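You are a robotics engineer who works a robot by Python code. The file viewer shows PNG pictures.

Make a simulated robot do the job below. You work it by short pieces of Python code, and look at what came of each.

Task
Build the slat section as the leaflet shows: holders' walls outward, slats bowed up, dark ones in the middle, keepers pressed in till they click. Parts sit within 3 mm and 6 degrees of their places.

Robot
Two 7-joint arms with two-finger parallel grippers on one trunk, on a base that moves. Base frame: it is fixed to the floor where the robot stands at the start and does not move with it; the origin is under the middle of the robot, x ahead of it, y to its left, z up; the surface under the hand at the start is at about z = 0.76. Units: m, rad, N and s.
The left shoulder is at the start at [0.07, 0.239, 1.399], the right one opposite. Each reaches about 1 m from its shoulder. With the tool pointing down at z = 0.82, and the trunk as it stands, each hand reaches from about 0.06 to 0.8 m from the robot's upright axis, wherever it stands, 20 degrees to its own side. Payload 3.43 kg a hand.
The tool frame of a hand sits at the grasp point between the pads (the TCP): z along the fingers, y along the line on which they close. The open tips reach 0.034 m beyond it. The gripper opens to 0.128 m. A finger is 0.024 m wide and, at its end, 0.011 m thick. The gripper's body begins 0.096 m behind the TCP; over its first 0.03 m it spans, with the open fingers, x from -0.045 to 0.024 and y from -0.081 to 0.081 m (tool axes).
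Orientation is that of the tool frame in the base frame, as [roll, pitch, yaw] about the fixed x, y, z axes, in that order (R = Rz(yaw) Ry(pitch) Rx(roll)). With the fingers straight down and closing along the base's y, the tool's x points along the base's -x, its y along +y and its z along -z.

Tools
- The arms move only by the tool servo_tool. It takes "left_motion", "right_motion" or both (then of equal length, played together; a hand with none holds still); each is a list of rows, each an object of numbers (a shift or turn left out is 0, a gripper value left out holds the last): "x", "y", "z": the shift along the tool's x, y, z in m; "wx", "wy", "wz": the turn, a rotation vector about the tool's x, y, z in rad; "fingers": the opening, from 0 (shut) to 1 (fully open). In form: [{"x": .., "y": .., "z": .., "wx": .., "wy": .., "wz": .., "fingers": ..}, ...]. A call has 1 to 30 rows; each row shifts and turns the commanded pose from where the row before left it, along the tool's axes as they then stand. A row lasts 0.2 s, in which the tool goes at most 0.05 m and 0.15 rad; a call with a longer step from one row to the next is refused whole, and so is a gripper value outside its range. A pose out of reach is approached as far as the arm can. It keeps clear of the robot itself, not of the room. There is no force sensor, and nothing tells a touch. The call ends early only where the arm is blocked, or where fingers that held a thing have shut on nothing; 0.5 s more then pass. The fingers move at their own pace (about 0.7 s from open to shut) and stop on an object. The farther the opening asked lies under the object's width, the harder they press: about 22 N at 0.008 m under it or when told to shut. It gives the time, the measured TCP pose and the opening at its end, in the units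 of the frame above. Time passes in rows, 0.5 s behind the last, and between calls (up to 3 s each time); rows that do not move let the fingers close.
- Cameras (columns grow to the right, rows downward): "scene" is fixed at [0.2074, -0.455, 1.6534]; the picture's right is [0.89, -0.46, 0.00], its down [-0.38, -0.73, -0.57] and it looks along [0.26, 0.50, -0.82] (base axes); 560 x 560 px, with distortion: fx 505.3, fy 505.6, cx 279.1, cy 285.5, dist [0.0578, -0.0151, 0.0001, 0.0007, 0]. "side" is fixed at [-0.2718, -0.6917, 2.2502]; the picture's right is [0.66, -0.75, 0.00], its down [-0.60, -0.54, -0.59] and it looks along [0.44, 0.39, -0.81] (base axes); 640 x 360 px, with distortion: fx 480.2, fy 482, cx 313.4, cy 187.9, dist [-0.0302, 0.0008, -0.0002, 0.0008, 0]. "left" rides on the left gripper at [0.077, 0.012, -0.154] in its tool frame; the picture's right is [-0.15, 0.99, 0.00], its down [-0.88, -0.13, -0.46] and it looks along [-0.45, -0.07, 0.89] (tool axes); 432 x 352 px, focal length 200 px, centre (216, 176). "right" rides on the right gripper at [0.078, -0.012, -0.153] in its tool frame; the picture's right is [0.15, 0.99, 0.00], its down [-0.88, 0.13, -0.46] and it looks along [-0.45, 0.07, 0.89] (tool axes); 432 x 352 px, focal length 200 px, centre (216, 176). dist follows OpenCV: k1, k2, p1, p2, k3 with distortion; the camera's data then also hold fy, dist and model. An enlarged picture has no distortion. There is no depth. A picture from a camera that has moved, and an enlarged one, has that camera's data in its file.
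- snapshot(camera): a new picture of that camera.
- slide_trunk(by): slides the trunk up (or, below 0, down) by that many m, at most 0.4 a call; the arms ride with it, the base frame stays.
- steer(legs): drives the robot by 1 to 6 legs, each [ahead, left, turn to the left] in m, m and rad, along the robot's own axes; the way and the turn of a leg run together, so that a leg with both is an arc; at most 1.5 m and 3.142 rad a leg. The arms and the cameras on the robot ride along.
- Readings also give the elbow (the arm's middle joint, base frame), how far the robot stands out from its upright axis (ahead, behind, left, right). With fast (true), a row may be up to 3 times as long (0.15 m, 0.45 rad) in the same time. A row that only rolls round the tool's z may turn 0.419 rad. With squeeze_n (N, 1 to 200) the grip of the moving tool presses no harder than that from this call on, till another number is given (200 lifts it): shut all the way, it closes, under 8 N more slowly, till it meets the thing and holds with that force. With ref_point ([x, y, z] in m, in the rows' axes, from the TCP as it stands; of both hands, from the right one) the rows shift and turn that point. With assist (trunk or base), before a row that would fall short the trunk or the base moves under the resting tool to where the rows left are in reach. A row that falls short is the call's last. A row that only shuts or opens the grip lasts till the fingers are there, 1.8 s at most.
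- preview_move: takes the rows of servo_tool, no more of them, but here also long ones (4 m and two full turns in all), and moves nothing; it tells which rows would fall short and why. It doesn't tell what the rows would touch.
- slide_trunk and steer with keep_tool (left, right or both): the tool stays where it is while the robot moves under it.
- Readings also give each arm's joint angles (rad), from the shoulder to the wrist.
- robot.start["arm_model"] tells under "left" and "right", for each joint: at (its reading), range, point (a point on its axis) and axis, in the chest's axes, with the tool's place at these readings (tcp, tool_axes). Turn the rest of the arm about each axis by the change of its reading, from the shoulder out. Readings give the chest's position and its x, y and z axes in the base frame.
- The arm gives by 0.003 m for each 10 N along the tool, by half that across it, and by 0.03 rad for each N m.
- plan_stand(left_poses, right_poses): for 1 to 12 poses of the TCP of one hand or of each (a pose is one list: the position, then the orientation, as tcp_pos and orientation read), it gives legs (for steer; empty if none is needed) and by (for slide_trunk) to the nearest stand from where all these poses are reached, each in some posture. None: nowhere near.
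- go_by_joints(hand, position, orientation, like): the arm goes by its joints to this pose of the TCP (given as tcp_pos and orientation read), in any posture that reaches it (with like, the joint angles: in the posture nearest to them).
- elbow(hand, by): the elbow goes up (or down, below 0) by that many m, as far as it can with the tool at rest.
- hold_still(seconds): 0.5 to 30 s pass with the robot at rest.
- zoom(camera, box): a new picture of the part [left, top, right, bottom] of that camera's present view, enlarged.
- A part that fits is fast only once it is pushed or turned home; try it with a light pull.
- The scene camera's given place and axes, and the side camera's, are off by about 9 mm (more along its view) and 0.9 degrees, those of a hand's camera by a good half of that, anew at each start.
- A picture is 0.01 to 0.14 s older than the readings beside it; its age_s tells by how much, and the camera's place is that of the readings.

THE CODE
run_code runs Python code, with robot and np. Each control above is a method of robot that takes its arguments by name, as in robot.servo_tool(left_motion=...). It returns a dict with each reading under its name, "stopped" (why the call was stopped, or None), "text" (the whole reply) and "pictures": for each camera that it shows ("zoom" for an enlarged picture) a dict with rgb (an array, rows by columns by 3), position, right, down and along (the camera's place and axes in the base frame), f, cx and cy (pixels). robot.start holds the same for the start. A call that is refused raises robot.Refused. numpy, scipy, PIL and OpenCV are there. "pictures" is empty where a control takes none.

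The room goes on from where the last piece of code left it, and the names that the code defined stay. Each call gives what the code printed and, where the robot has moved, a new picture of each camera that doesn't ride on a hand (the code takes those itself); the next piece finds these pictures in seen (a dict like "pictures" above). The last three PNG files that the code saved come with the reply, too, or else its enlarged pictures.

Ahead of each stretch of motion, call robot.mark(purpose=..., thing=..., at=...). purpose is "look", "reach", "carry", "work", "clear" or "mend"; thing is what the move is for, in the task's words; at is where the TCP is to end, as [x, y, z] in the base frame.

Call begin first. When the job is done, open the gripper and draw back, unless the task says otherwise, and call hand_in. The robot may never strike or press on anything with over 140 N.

Request:
begin()

```text
The code runs in /workdir/runs/start0.
clock: 0.0
left_tcp_pos: [0.4929, 0.3478, 1.1258]
left_orientation: [-3.141, 0.0, 3.14]
left_grip_width: 0.1281
left_joint angles: [2.087, -0.41, 2.353, 2.143, 1.412, 0.871, 1.656]
left_elbow: [0.4302, 0.0923, 1.5766]
right_tcp_pos: [0.661, -0.0576, 1.0557]
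right_orientation: [3.141, -0.001, 3.141]
right_grip_width: 0.1282
right_joint angles: [1.274, 0.312, -1.37, 1.436, -1.868, 1.634, -2.054]
right_elbow: [0.4715, -0.34, 1.284]
trunk travel left (down, up): [-0.879, 0.061]
robot x, y, heading: [-0.0048, 0.0034, 0.003]
stands out: [0.714, 0.299, 0.428, 0.419]
chest position: [0.0059, 0.0003, 1.399]
chest axes: [[1.0, 0.0, -0.0046], [0.0, 1.0, 0.0002], [0.0046, -0.0002, 1.0]]
at 0 s; pictures: scene, side
```

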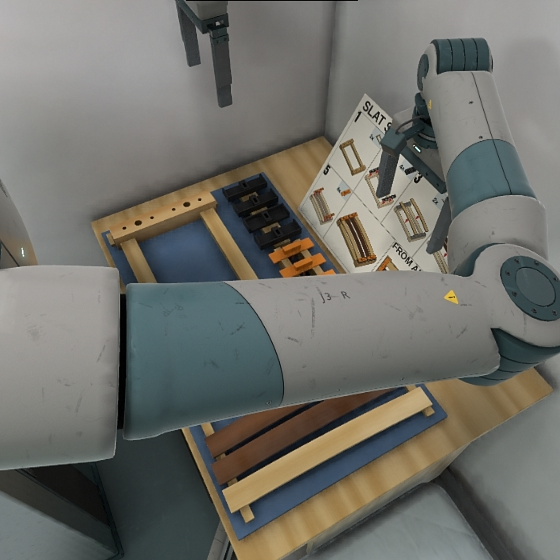

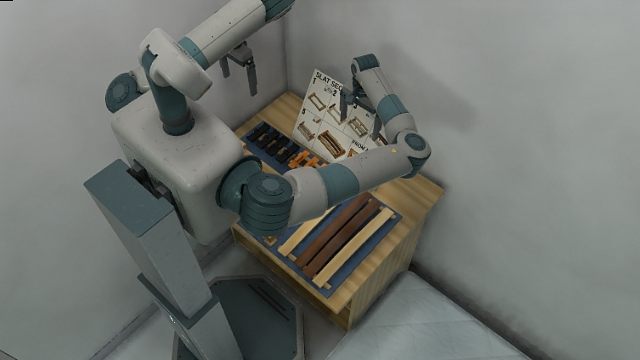

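```python
from PIL import Image
import cv2
def save(p,name,s=1):
    im=Image.fromarray(p['rgb'])
    if s!=1: im=im.resize((int(im.width*s),int(im.height*s)),Image.BICUBIC)
    im.save(name)
print(robot.start.keys())
l=robot.snapshot(camera='left'); r=robot.snapshot(camera='right')
print(l['text'])
print({k:v for k,v in l['pictures']['left'].items() if k!='rgb'})
L0=l['pictures']['left']; R0=r['pictures']['right']
save(L0,'l.png',2); save(R0,'r.png',2)
z=robot.zoom(camera='scene',box=[280,80,480,280])
print({k:v for k,v in z['pictures']['zoom'].items() if k!='rgb'}, z['pictures']['zoom']['rgb'].shape)
save(z['pictures']['zoom'],'z.png',1.5)
print(robot.start['arm_model'])
```

```text
dict_keys(['stopped', 'text', 'clock', 'left_tcp_pos', 'left_orientation', 'left_grip_width', 'left_joint angles', 'left_elbow', 'right_tcp_pos', 'right_orientation', 'right_grip_width', 'right_joint angles', 'right_elbow', 'trunk travel left (down, up)', 'robot x, y, heading', 'stands out', 'chest position', 'chest axes', 'pictures', 'arm_model'])
taken
{'position': array([0.4157, 0.3574, 1.2803]), 'right': array([ 0.1464,  0.9893, -0.0011]), 'down': array([ 0.8812, -0.13  ,  0.4547]), 'along': array([ 0.4495, -0.0675, -0.8907]), 'f': 199.9, 'cx': 216.0, 'cy': 176.0, 'age_s': 0.033}
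{'position': array([ 0.2074, -0.455 ,  1.6534]), 'right': array([ 0.886 , -0.4636,  0.    ]), 'down': array([-0.3816, -0.7293, -0.5679]), 'along': array([ 0.2633,  0.5032, -0.8231]), 'f': 1427.7, 'cx': -2.3, 'cy': 575.1, 'age_s': 0.071} (560, 560, 3)
{'left': {'at': [2.08759, -0.4105, 2.35358, 2.14292, 1.41215, 0.87179, 1.65649], 'range': [[-1.15192, 2.96706], [-0.40143, 2.56563], [-2.56563, 2.56563], [0.03491, 2.51327], [-2.86234, 2.86234], [-2.00713, 2.00713], [-3.00197, 3.00197]], 'point': [[0.0635, 0.1636, 0.0006], [0.0635, 0.2397, 0.0006], [0.1657, 0.1884, 0.0593], [0.4236, 0.09, 0.181], [0.4637, 0.1726, 0.1159], [0.48, 0.3472, -0.0313], [0.4804, 0.3472, -0.0863]], 'axis': [[0.0, -1.0, 0.0002], [-0.4981, 0.0002, 0.8671], [-0.795, 0.399, -0.4568], [-0.1091, 0.6468, 0.7548], [-0.0712, -0.7625, 0.643], [-0.9963, 0.086, -0.0084], [-0.0084, 0.0002, 1.0]], 'slides': [False, False, False, False, False, False, False], 'tcp': [0.4819, 0.3471, -0.2673], 'tool_axes': [[-1.0, 0.0004, -0.0084], [0.0004, 1.0, -0.0002], [0.0084, -0.0002, -1.0]]}, 'right': {'at': [1.27392, 0.31224, -1.37043, 1.4371, -1.86837, 1.63345, -2.05495], 'range': [[-1.15192, 2.96706], [-0.40143, 2.56563], [-2.56563, 2.56563], [0.03491, 2.51327], [-2.86234, 2.86234], [-2.00713, 2.00713], [-3.00197, 3.00197]], 'point': [[0.0635, -0.163, 0.0007], [0.0635, -0.2392, 0.0007], [0.1807, -0.2787, -0.0345], [0.4652, -0.3404, -0.1134], [0.5432, -0.2592, -0.1156], [0.6494, -0.057, -0.1004], [0.6498, -0.0571, -0.1554]], 'axis': [[0.0, -1.0, 0.0002], [-0.2881, -0.0002, -0.9576], [0.9113, -0.3073, -0.2742], [0.2238, -0.1892, 0.9561], [0.464, 0.8834, 0.0662], [-0.885, 0.4654, -0.0073], [0.0081, -0.0002, -1.0]], 'slides': [False, False, False, False, False, False, False], 'tcp': [0.6513, -0.0571, -0.3364], 'tool_axes': [[-1.0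, -0.0001, -0.0081], [-0.0001, 1.0, -0.0002], [0.0081, -0.0002, -1.0]]}}
at 0 s; pictures: l.png, r.png, z.png
```

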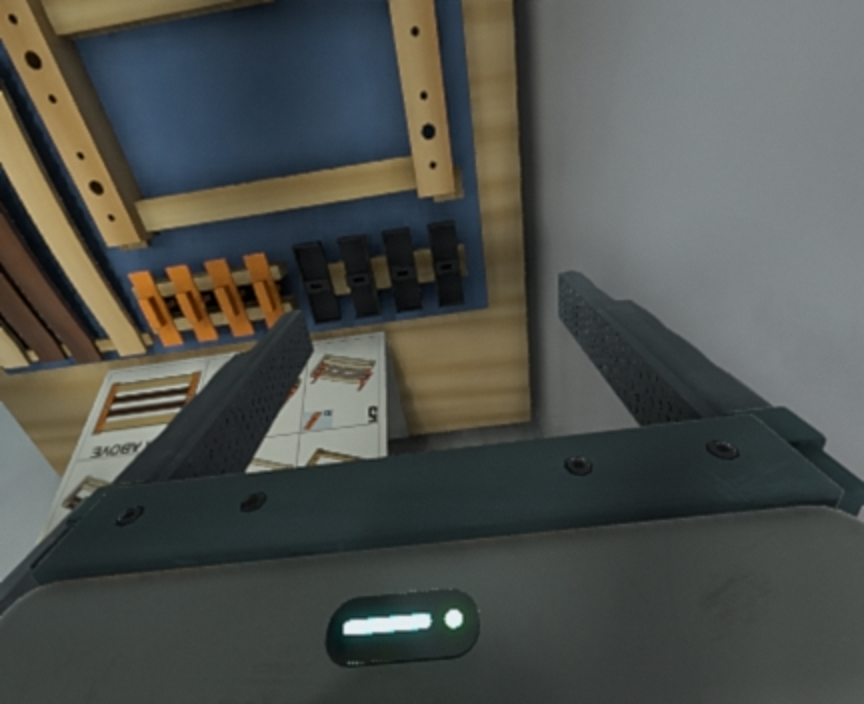

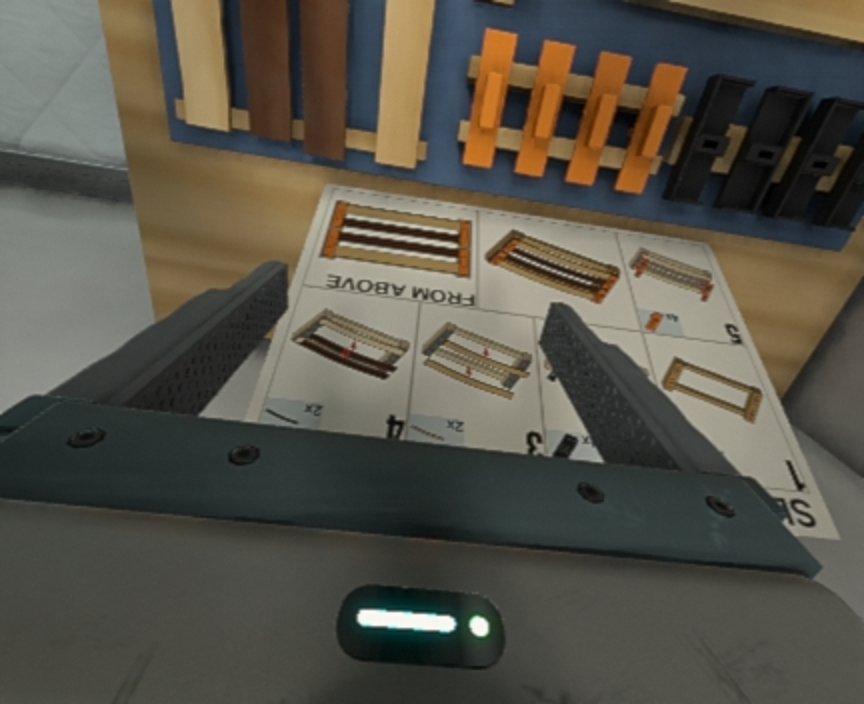

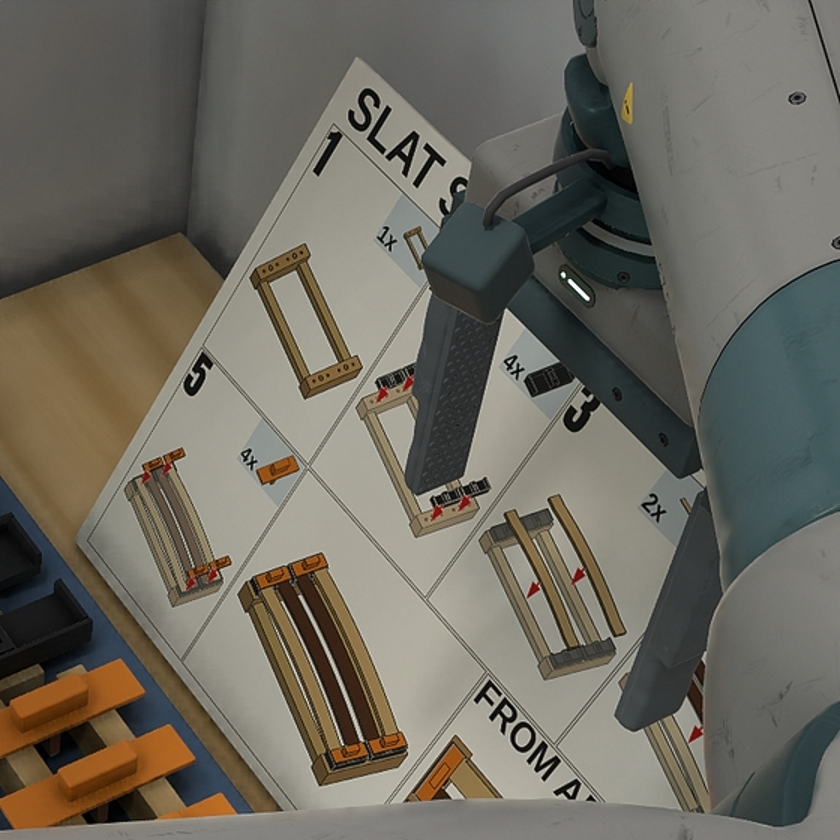

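```python
def zm(cam,box,name=None,s=1.5):
    p=robot.zoom(camera=cam,box=box)['pictures']['zoom']
    if name: save(p,name,s)
    return p
Z1=zm('scene',[215,165,315,265],'a.png')
Z2=zm('scene',[260,225,345,310],'b.png')
Z3=zm('scene',[95,165,235,305],'c.png')
```

```text
at 0 s; pictures: a.png, b.png, c.png
```

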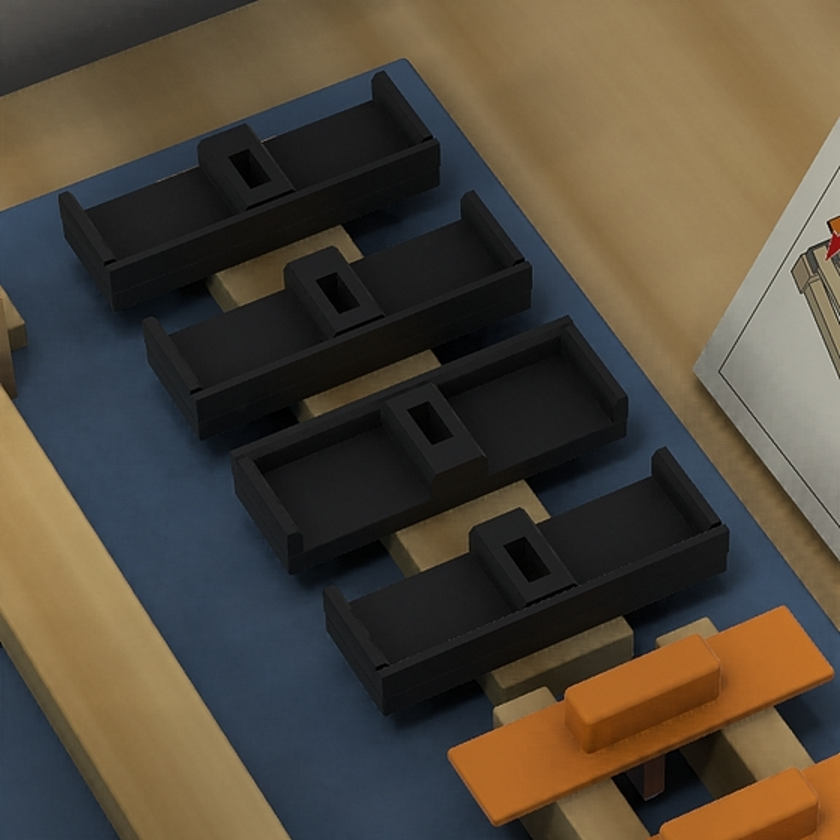

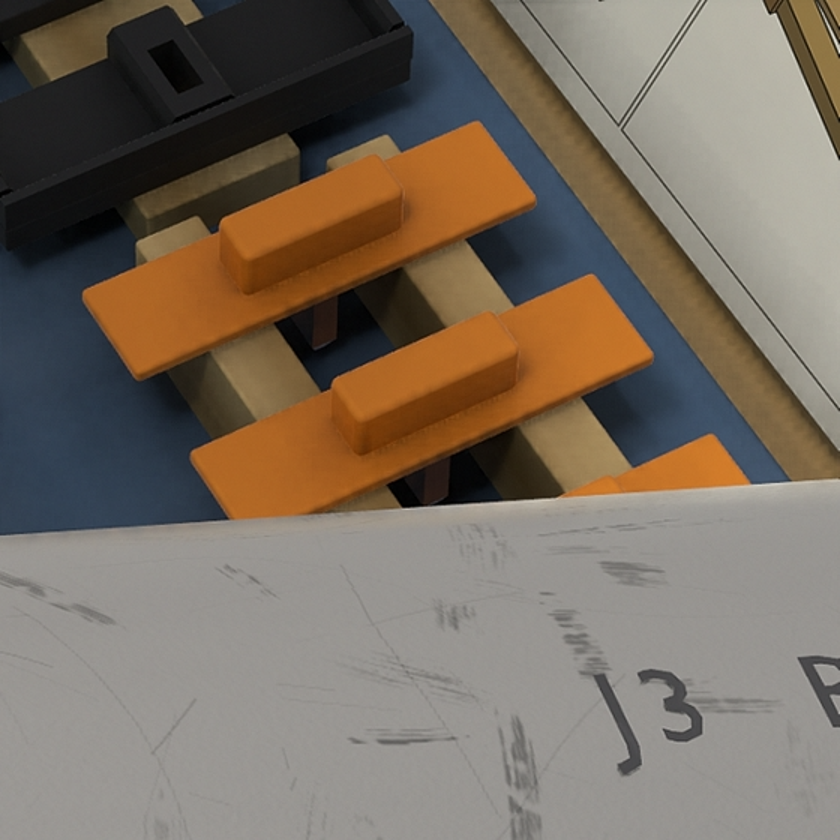

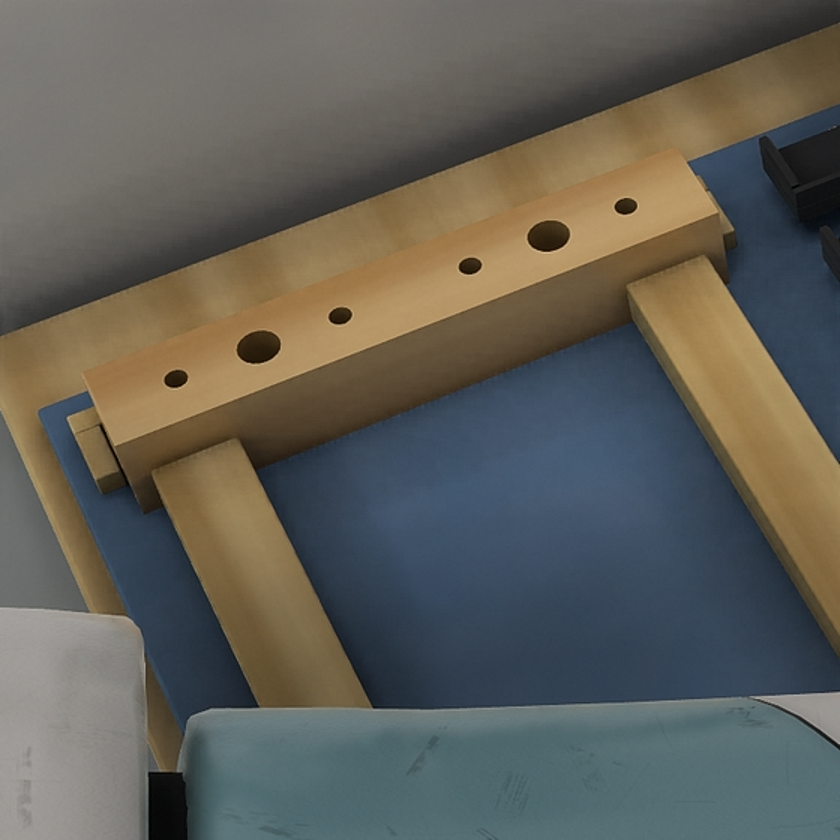

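```python
Z4=zm('left',[135,95,245,185],'a.png',2)
Z5=zm('right',[320,20,432,125],'b.png',2)
Z6=zm('right',[220,5,350,110],'c.png',2)
```

```text
at 0 s; pictures: a.png, b.png, c.png
```

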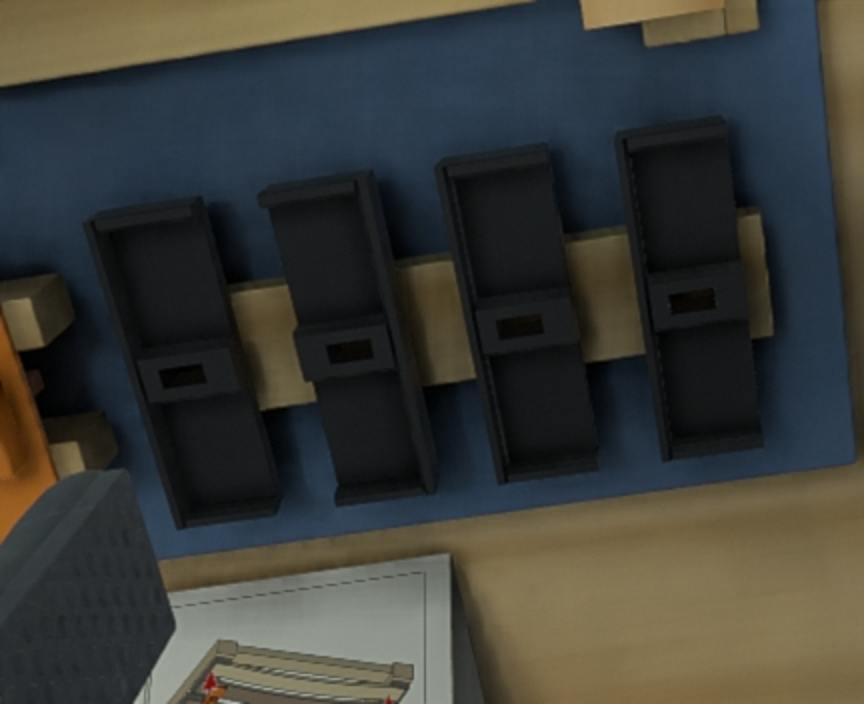

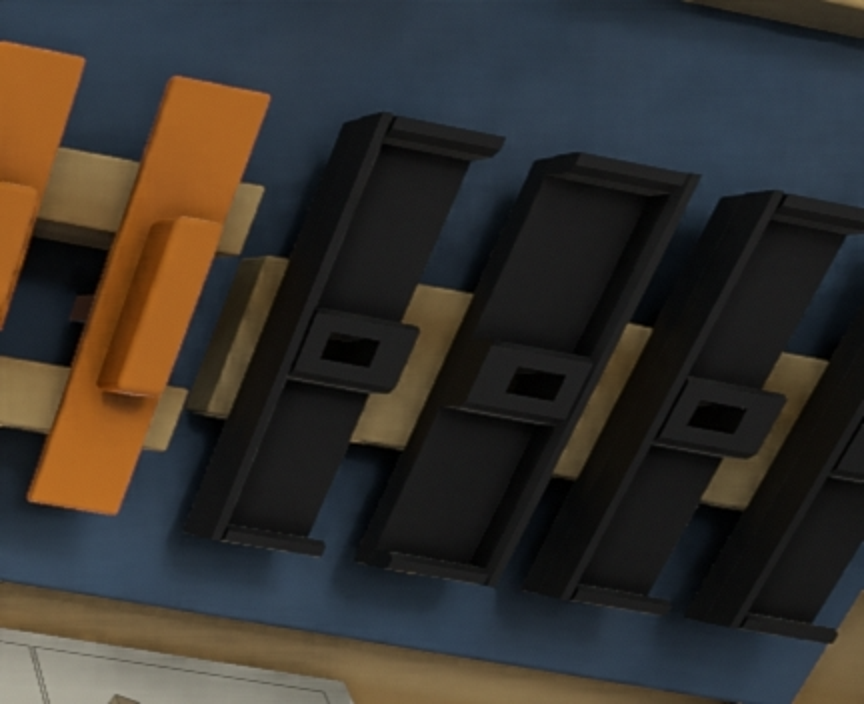

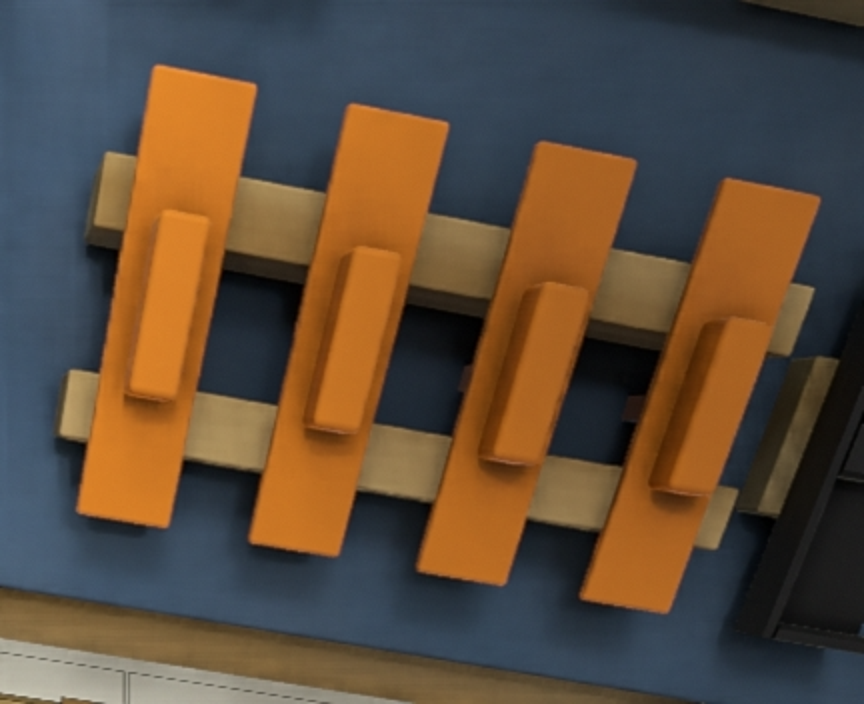

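```python
def zr(cam,box,name,s=2):
    p=zm(cam,box); im=Image.fromarray(p['rgb']).rotate(180); im=im.resize((int(im.width*s),int(im.height*s)),Image.BICUBIC); im.save(name); return p
zr('right',[150,85,250,165],'a.png')
zr('right',[235,100,375,190],'b.png')
zr('right',[125,140,285,235],'c.png')
```

```text
at 0 s; pictures: a.png, b.png, c.png
```

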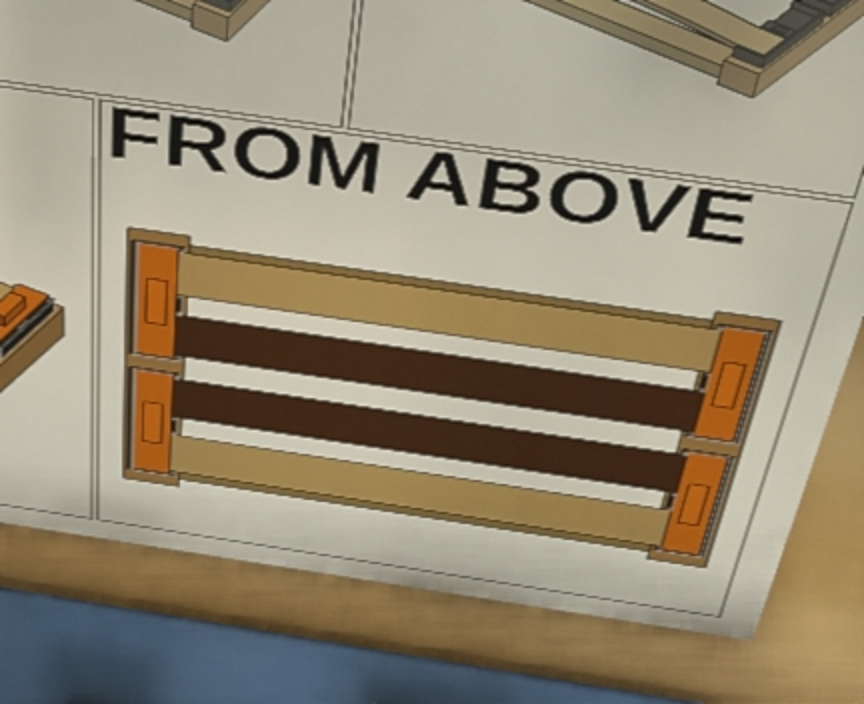

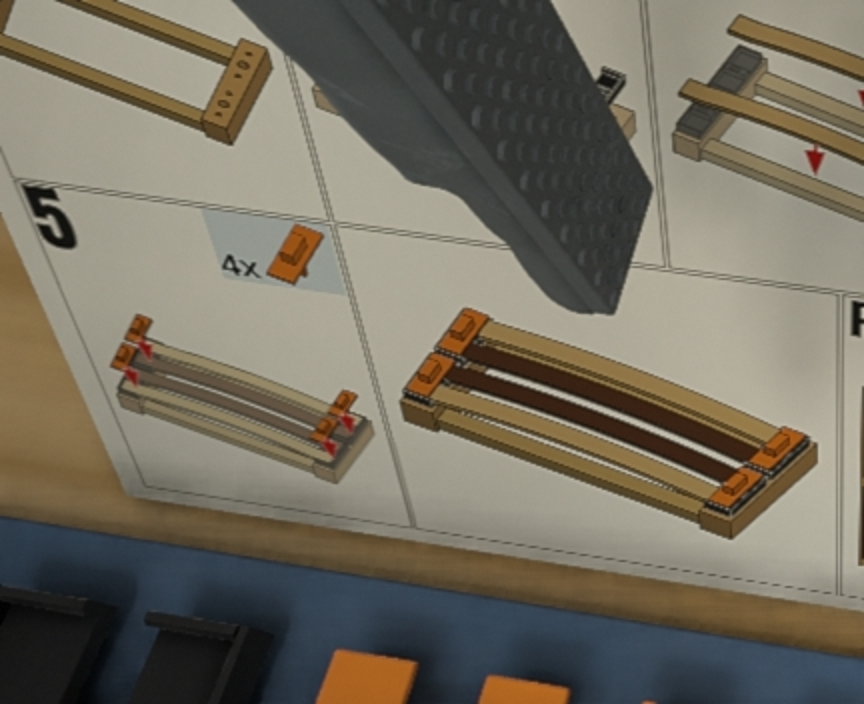

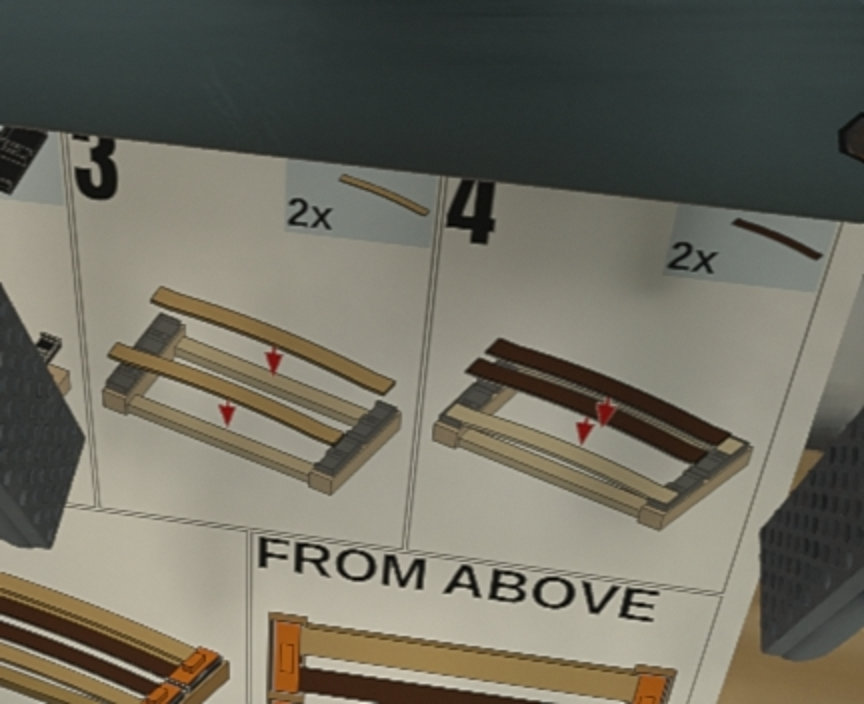

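```python
Z7=zm('scene',[180,310,460,560],'a.png',1.6)
Z8=zm('side',[225,170,455,320],'b.png',2)
Z9=zm('right',[75,0,230,110],'c.png',2)
```

```text
at 0 s; pictures: a.png, b.png, c.png
```

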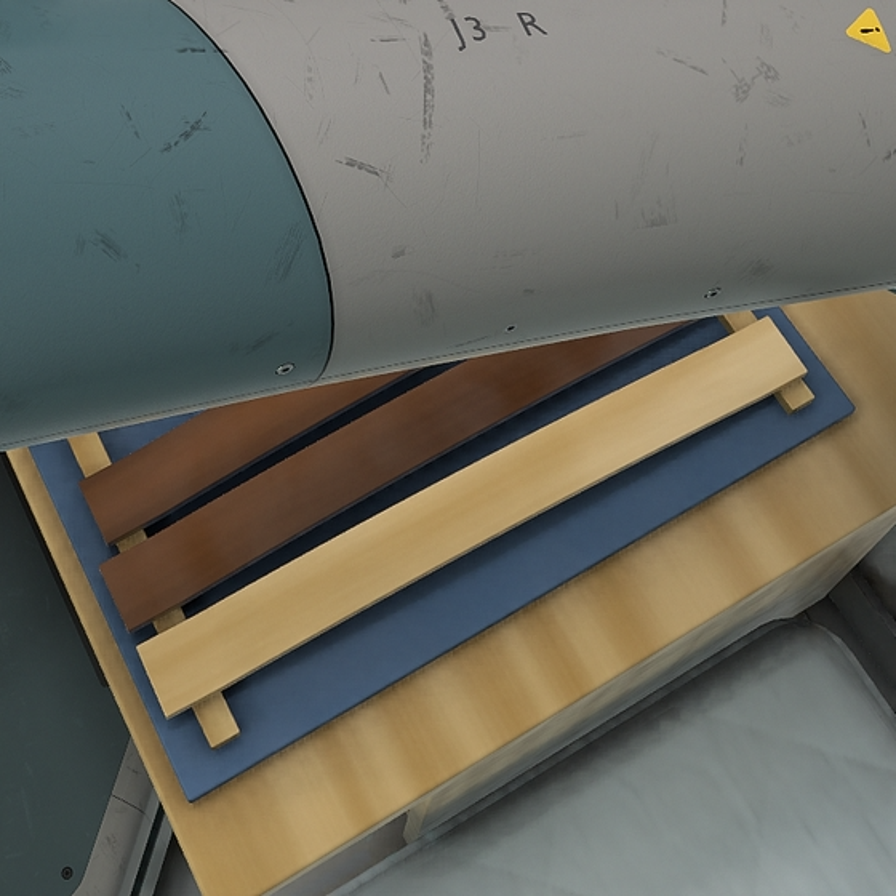

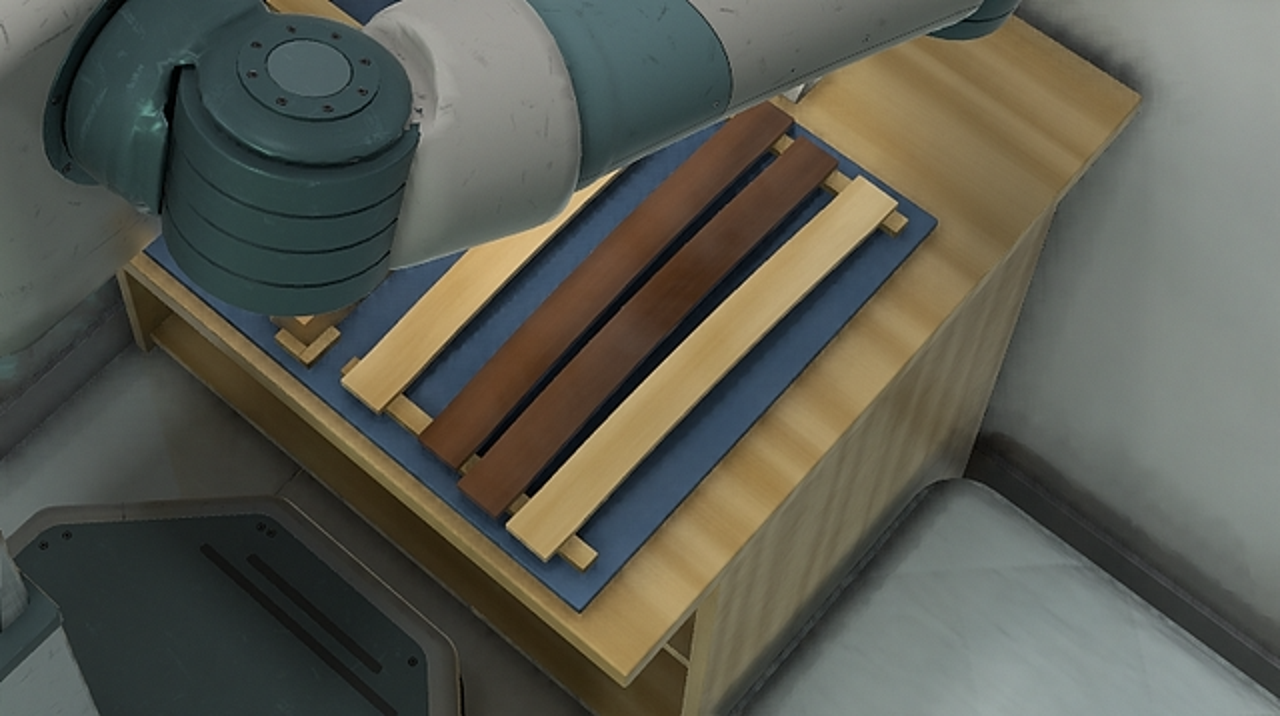

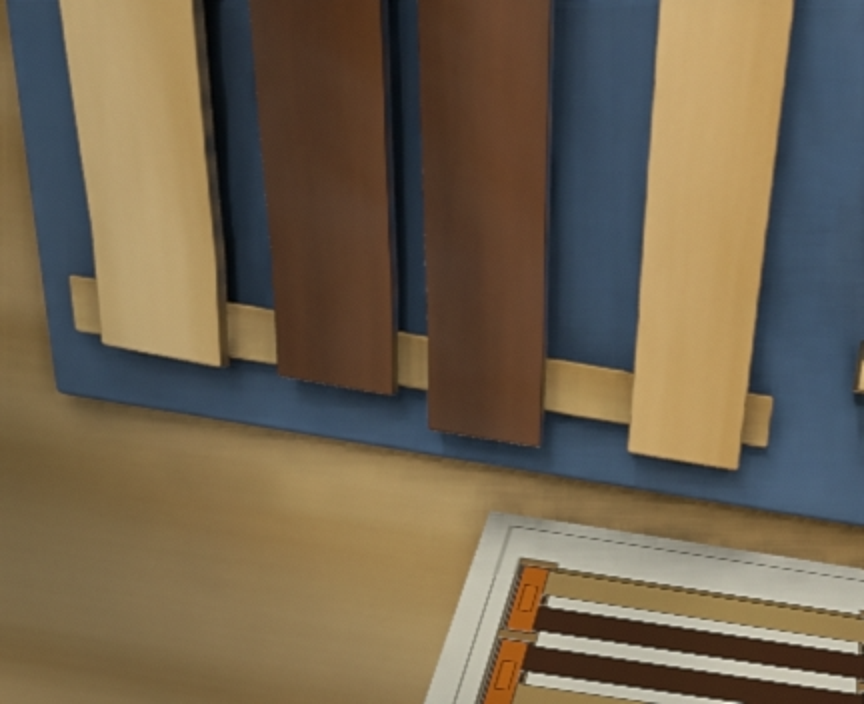

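```python
from scipy.spatial.transform import Rotation as Rot
np.set_printoptions(precision=4,suppress=True,linewidth=160)
def camR(p):
    M=np.array([p['right'],p['down'],p['along']],float).T
    U,_,Vt=np.linalg.svd(M); return U@Vt
def ray(p,u,v):
    d=camR(p)@np.array([(u-p['cx'])/p['f'],(v-p['cy'])/p['f'],1.0]); return np.array(p['position'],float),d/np.linalg.norm(d)
def onz(p,u,v,z):
    o,d=ray(p,u,v); return o+d*(z-o[2])/d[2]
def proj(p,X):
    q=(np.asarray(X,float)-p['position'])@camR(p); return np.stack([p['cx']+p['f']*q[...,0]/q[...,2],p['cy']+p['f']*q[...,1]/q[...,2]],-1)
def tri(obs):
    A=np.zeros((3,3));b=np.zeros(3);rs=[]
    for p,u,v in obs:
        o,d=ray(p,u,v);P=np.eye(3)-np.outer(d,d);A+=P;b+=P@o;rs.append((o,P))
    X=np.linalg.solve(A,b); return X,[round(float(np.linalg.norm(P@(X-o))),4) for o,P in rs]
ZA=zm('left',[170,0,290,105],'a.png',2)
ZB=zm('left',[0,0,150,130],'b.png',2)
ZC=zm('left',[0,90,160,210],'c.png',2)
for p in (ZA,ZB,ZC,Z1,Z2,Z3,Z4,Z5,Z6,Z7,Z8,Z9): print(p['rgb'].shape,p['f'],p['cx'],p['cy'])
```

```text
(352, 432, 3) 670.2 169.1 590.0
(352, 432, 3) 541.3 584.9 476.6
(352, 432, 3) 539.8 583.2 246.2
(560, 560, 3) 2832.7 359.0 673.8
(560, 560, 3) 3332.2 126.0 398.3
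(560, 560, 3) 2027.5 735.1 481.6
(352, 432, 3) 781.9 317.7 316.8
(352, 432, 3) 670.2 -292.1 523.0
(352, 432, 3) 664.4 -13.3 569.8
(560, 560, 3) 1016.4 198.9 -4.1
(358, 640, 3) 1146.5 256.1 42.5
(352, 432, 3) 557.2 393.0 490.5
at 0 s; pictures: a.png, b.png, c.png
```

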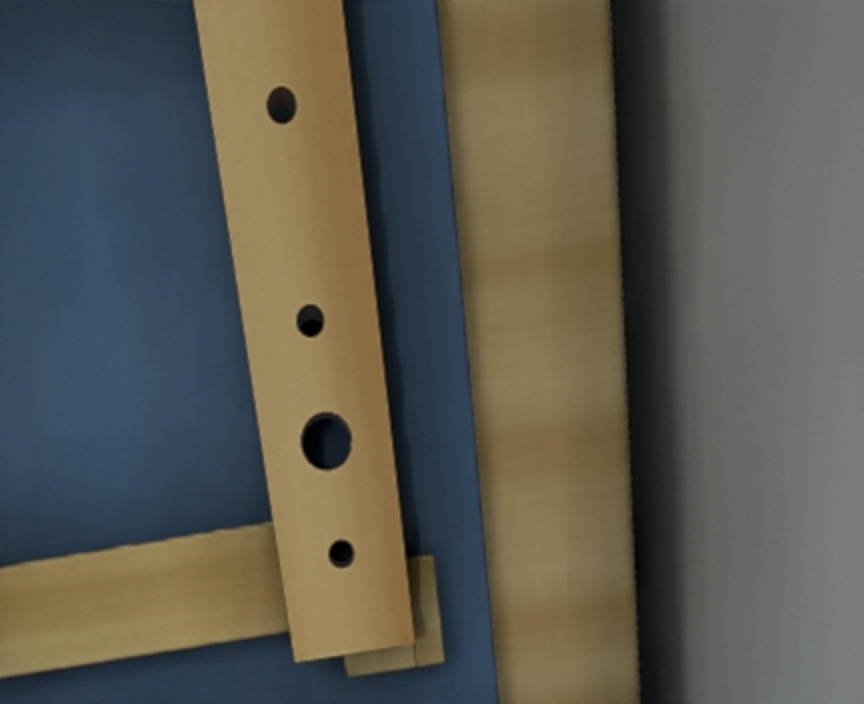

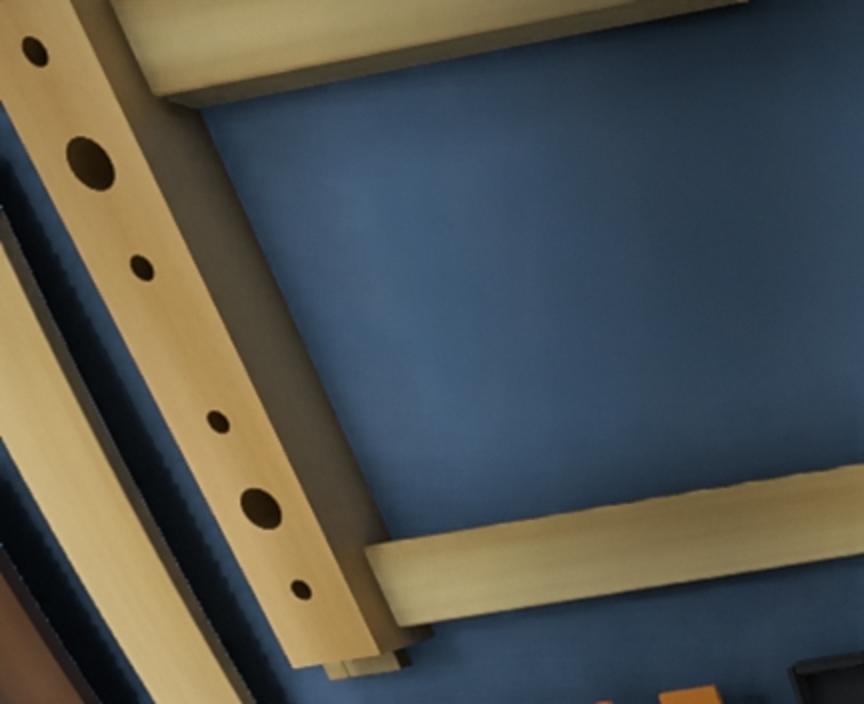

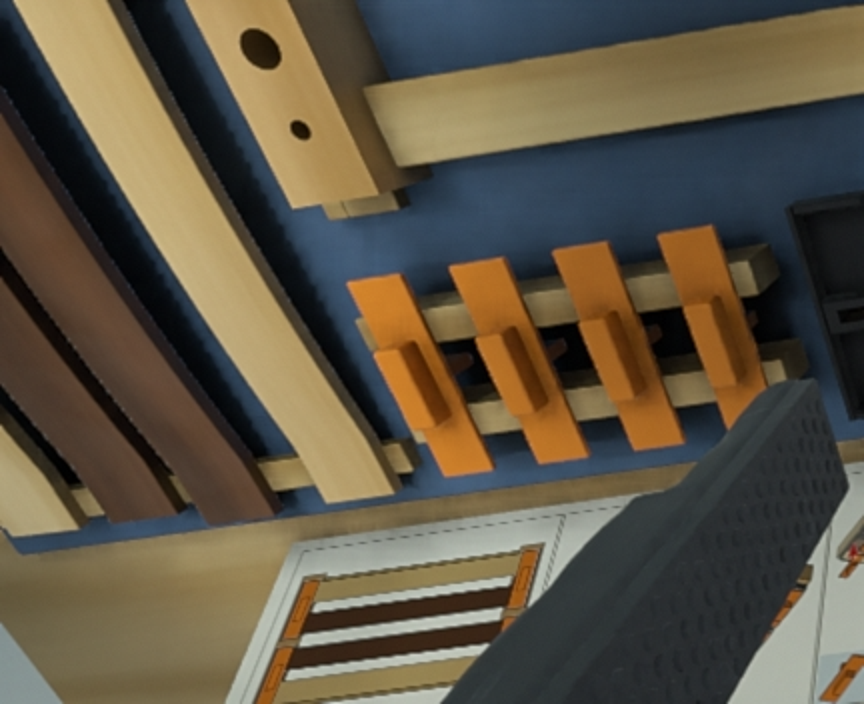

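```python
def O(p,u,v,s): return (p,u/s,v/s)
print('left rail holes')
for a,b in [((340,315),(281,105)),((469,265),(310,320)),((548,235),(326,440)),((625,206),(341,553))]:
    print(tri([O(Z3,*a,1.5),O(ZA,*b,2)]))
print('holder slots')
for a,b,c in [((249,168),(692,301),None),((337,293),(520,325),(717,415)),((429,423),(350,350),(535,383)),((526,558),(182,375),(350,350))]:
    ob=[O(Z1,*a,1.5),O(Z4,*b,2)]
    print(tri(ob))
    if c: print('   L-R',tri([ob[1],O(Z5,*c,2)]),' S-R',tri([ob[0],O(Z5,*c,2)]))
print('mat corner far-left',tri([O(Z1,405,58,1.5),O(Z4,856,462,2)]))
print('mat corner far-right',tri([O(Z7,855,409,1.6),O(Z9,58,391,2),O(Z8,937,220,2)]))
print('mat corner near-right',tri([O(Z7,191,801,1.6),O(Z8,581,611,2)]))
print('keeper corners')
for a,b,c in [((82,293),(715,225),(820,197)),((137,378),(657,234),(724,178))]:
    print(tri([O(Z2,*a,1.5),O(ZC,*b,2),O(Z6,*c,2)]))
```

```text
left rail holes
(array([0.3141, 0.3561, 0.8072]), [0.0024, 0.0024])
(array([0.3657, 0.3562, 0.8089]), [0.0027, 0.0027])
(array([0.3975, 0.3561, 0.8099]), [0.0026, 0.0026])
(array([0.4291, 0.356 , 0.8107]), [0.0027, 0.0027])
holder slots
(array([0.542 , 0.3557, 0.8059]), [0.0021, 0.0021])
(array([0.5426, 0.3019, 0.8047]), [0.0016, 0.0016])
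   L-R (array([0.5463, 0.2988, 0.7874]), [0.0027, 0.0027])  S-R (array([0.5437, 0.3023, 0.793 ]), [0.0074, 0.0074])
(array([0.5432, 0.2478, 0.8042]), [0.0012, 0.0012])
   L-R (array([0.5463, 0.2429, 0.7877]), [0.0027, 0.0027])  S-R (array([0.5434, 0.2429, 0.7983]), [0.0074, 0.0074])
(array([0.5438, 0.1935, 0.8042]), [0.0008, 0.0008])
   L-R (array([0.5462, 0.187 , 0.7885]), [0.0027, 0.0027])  S-R (array([0.5431, 0.1842, 0.8047]), [0.0073, 0.0073])
mat corner far-left (array([0.6137, 0.4036, 0.777 ]), [0.0017, 0.0017])
mat corner far-right (array([ 0.6182, -0.3102,  0.8018]), [0.007, 0.0077, 0.0139])
mat corner near-right (array([ 0.2108, -0.3233,  0.8316]), [0.0001, 0.0001])
keeper corners
(array([0.4955, 0.1406, 0.8007]), [0.006, 0.0025, 0.0075])
(array([0.4954, 0.1142, 0.8018]), [0.0058, 0.0026, 0.0073])
at 0 s; pictures: none, as the robot has not moved
```

```python
ZS1=zm('scene',[160,10,260,110],'a.png',1.5)
ZS2=zm('scene',[365,160,465,260],'b.png',1.5)
ZS3=zm('side',[200,20,420,170],'c.png',2)
```

```text
at 0 s; pictures: a.png, b.png, c.png
```

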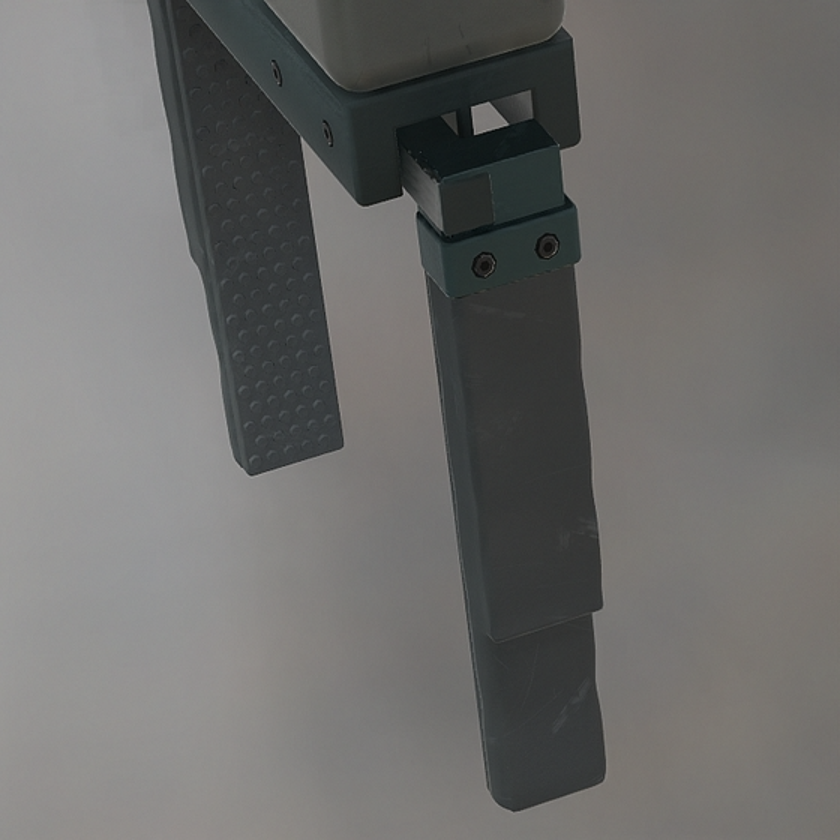

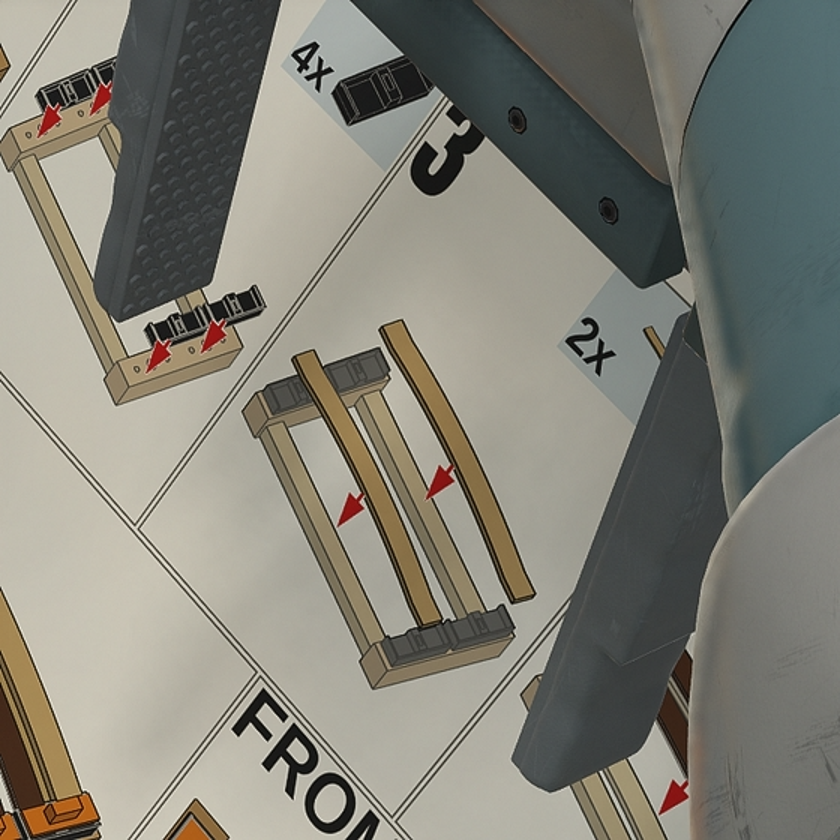

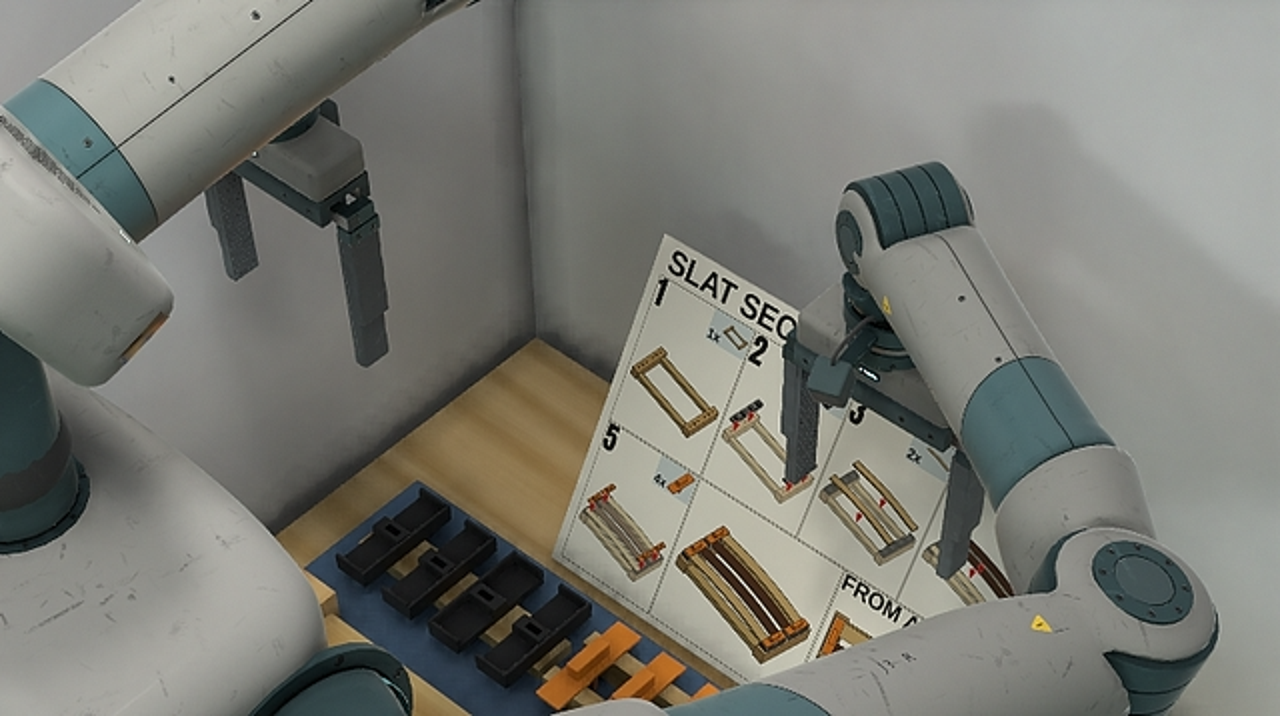

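```python
FL1=zm('left',[105,140,177,199],'a.png',2)
FL2=zm('left',[265,122,337,181],'b.png',2)
ZS4=zm('side',[0,100,330,360],'c.png',2)
print(FL1['f'])
```

```text
1192.8
at 0 s; pictures: a.png, b.png, c.png
```

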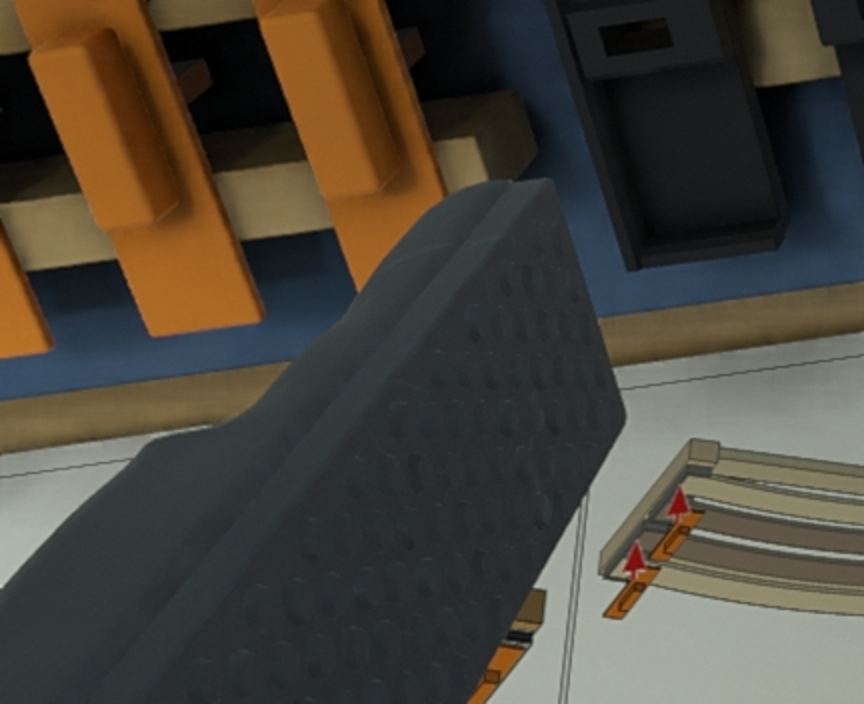

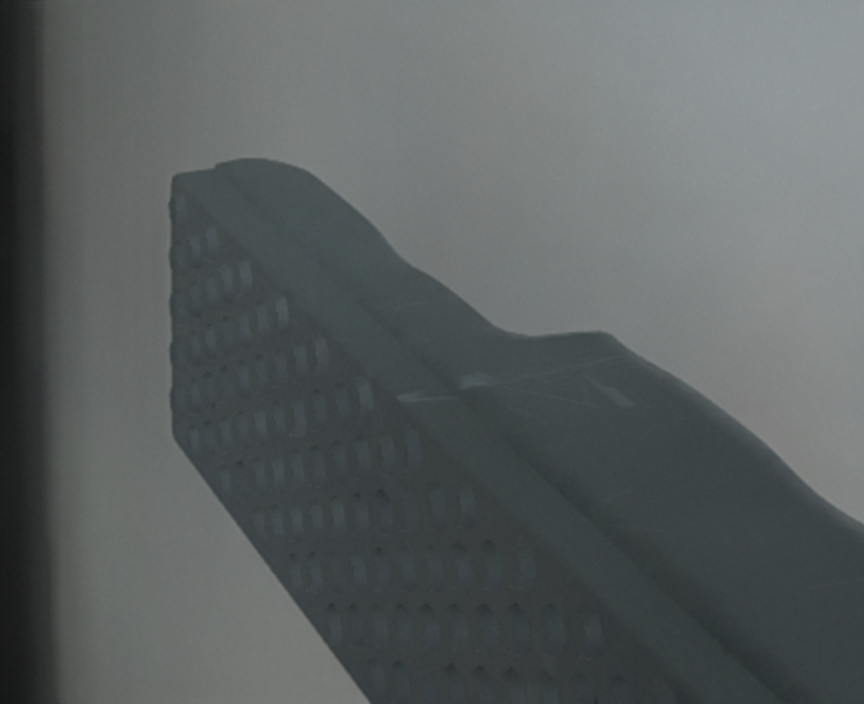

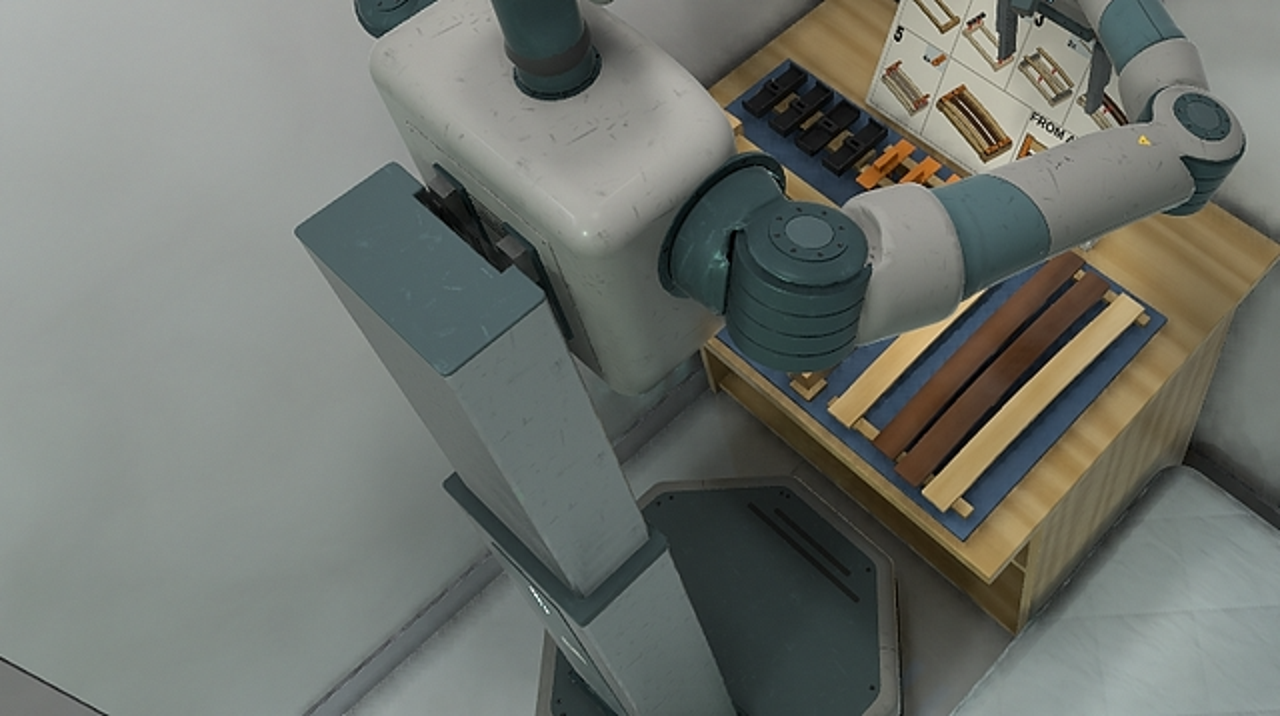

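```python
FR1=zm('right',[95,118,167,177])
FR2=zm('right',[255,138,327,197])
def mont(ps,name,s=2,gam=1.0):
    ims=[cv2.resize(p['rgb'] if isinstance(p,dict) else p,None,fx=s,fy=s,interpolation=cv2.INTER_CUBIC) for p in ps]
    h=max(i.shape[0] for i in ims)
    im=np.hstack([np.pad(i,((0,h-i.shape[0]),(0,0),(0,0))) for i in ims])
    if gam!=1: im=(255*(im/255.)**gam).astype(np.uint8)
    Image.fromarray(im).save(name)
mont([FR1],'a.png',2,0.7); mont([FR2],'b.png',2,0.7)
ZS5=zm('side',[235,115,342,175],'c.png',2)
S0=robot.start
def pose(r,h): return np.array(r[h+'_tcp_pos'],float),Rot.from_euler('xyz',r[h+'_orientation']).as_matrix()
print(S0['left_orientation'],S0['left_tcp_pos'],S0['left_joint angles'])
for h,ps in (('left',(FL1,FL2)),('right',(FR1,FR2))):
    t,R=pose(S0,h)
    for p,sy in zip(ps,(-1,1)):
        print(h,[2*proj(p,t+R@np.array([sx*0.012,sy*0.064,0.034])) for sx in (1,-1)])
    print(R.T@(p['position']-t),(R.T@camR(p)).T)
t,R=pose(S0,'left'); print([1.5*proj(ZS1,t+R@np.array([sx*0.012,0.064,0.034])) for sx in (1,-1)])
t,R=pose(S0,'right'); print([1.5*proj(ZS2,t+R@np.array([sx*0.012,0.064,0.034])) for sx in (1,-1)])
```

```text
[-3.141, 0.0, 3.14] [0.4929, 0.3478, 1.1258] [2.087, -0.41, 2.353, 2.143, 1.412, 0.871, 1.656]
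left [array([582.4714, 208.2702]), array([659.1721, 456.526 ])]
left [array([201.1592, 210.223 ]), array([200.3742, 480.0189])]
[ 0.0772  0.0094 -0.1545] [[-0.1449  0.9895  0.0005]
 [-0.8814 -0.1288 -0.4545]
 [-0.4497 -0.0663  0.8907]]
right [array([705.464 , 261.5283]), array([703.632 , 533.2561])]
right [array([335.2672, 240.0138]), array([254.6567, 489.6353])]
[ 0.0767 -0.0134 -0.1525] [[ 0.1465  0.9892  0.0001]
 [-0.8805  0.1304 -0.4558]
 [-0.4509  0.0667  0.8901]]
[array([296.637 , 462.7656]), array([394.4191, 434.6384])]
[array([152.4719, 334.2125]), array([249.909, 294.866])]
at 0 s; pictures: a.png, b.png, c.png
```

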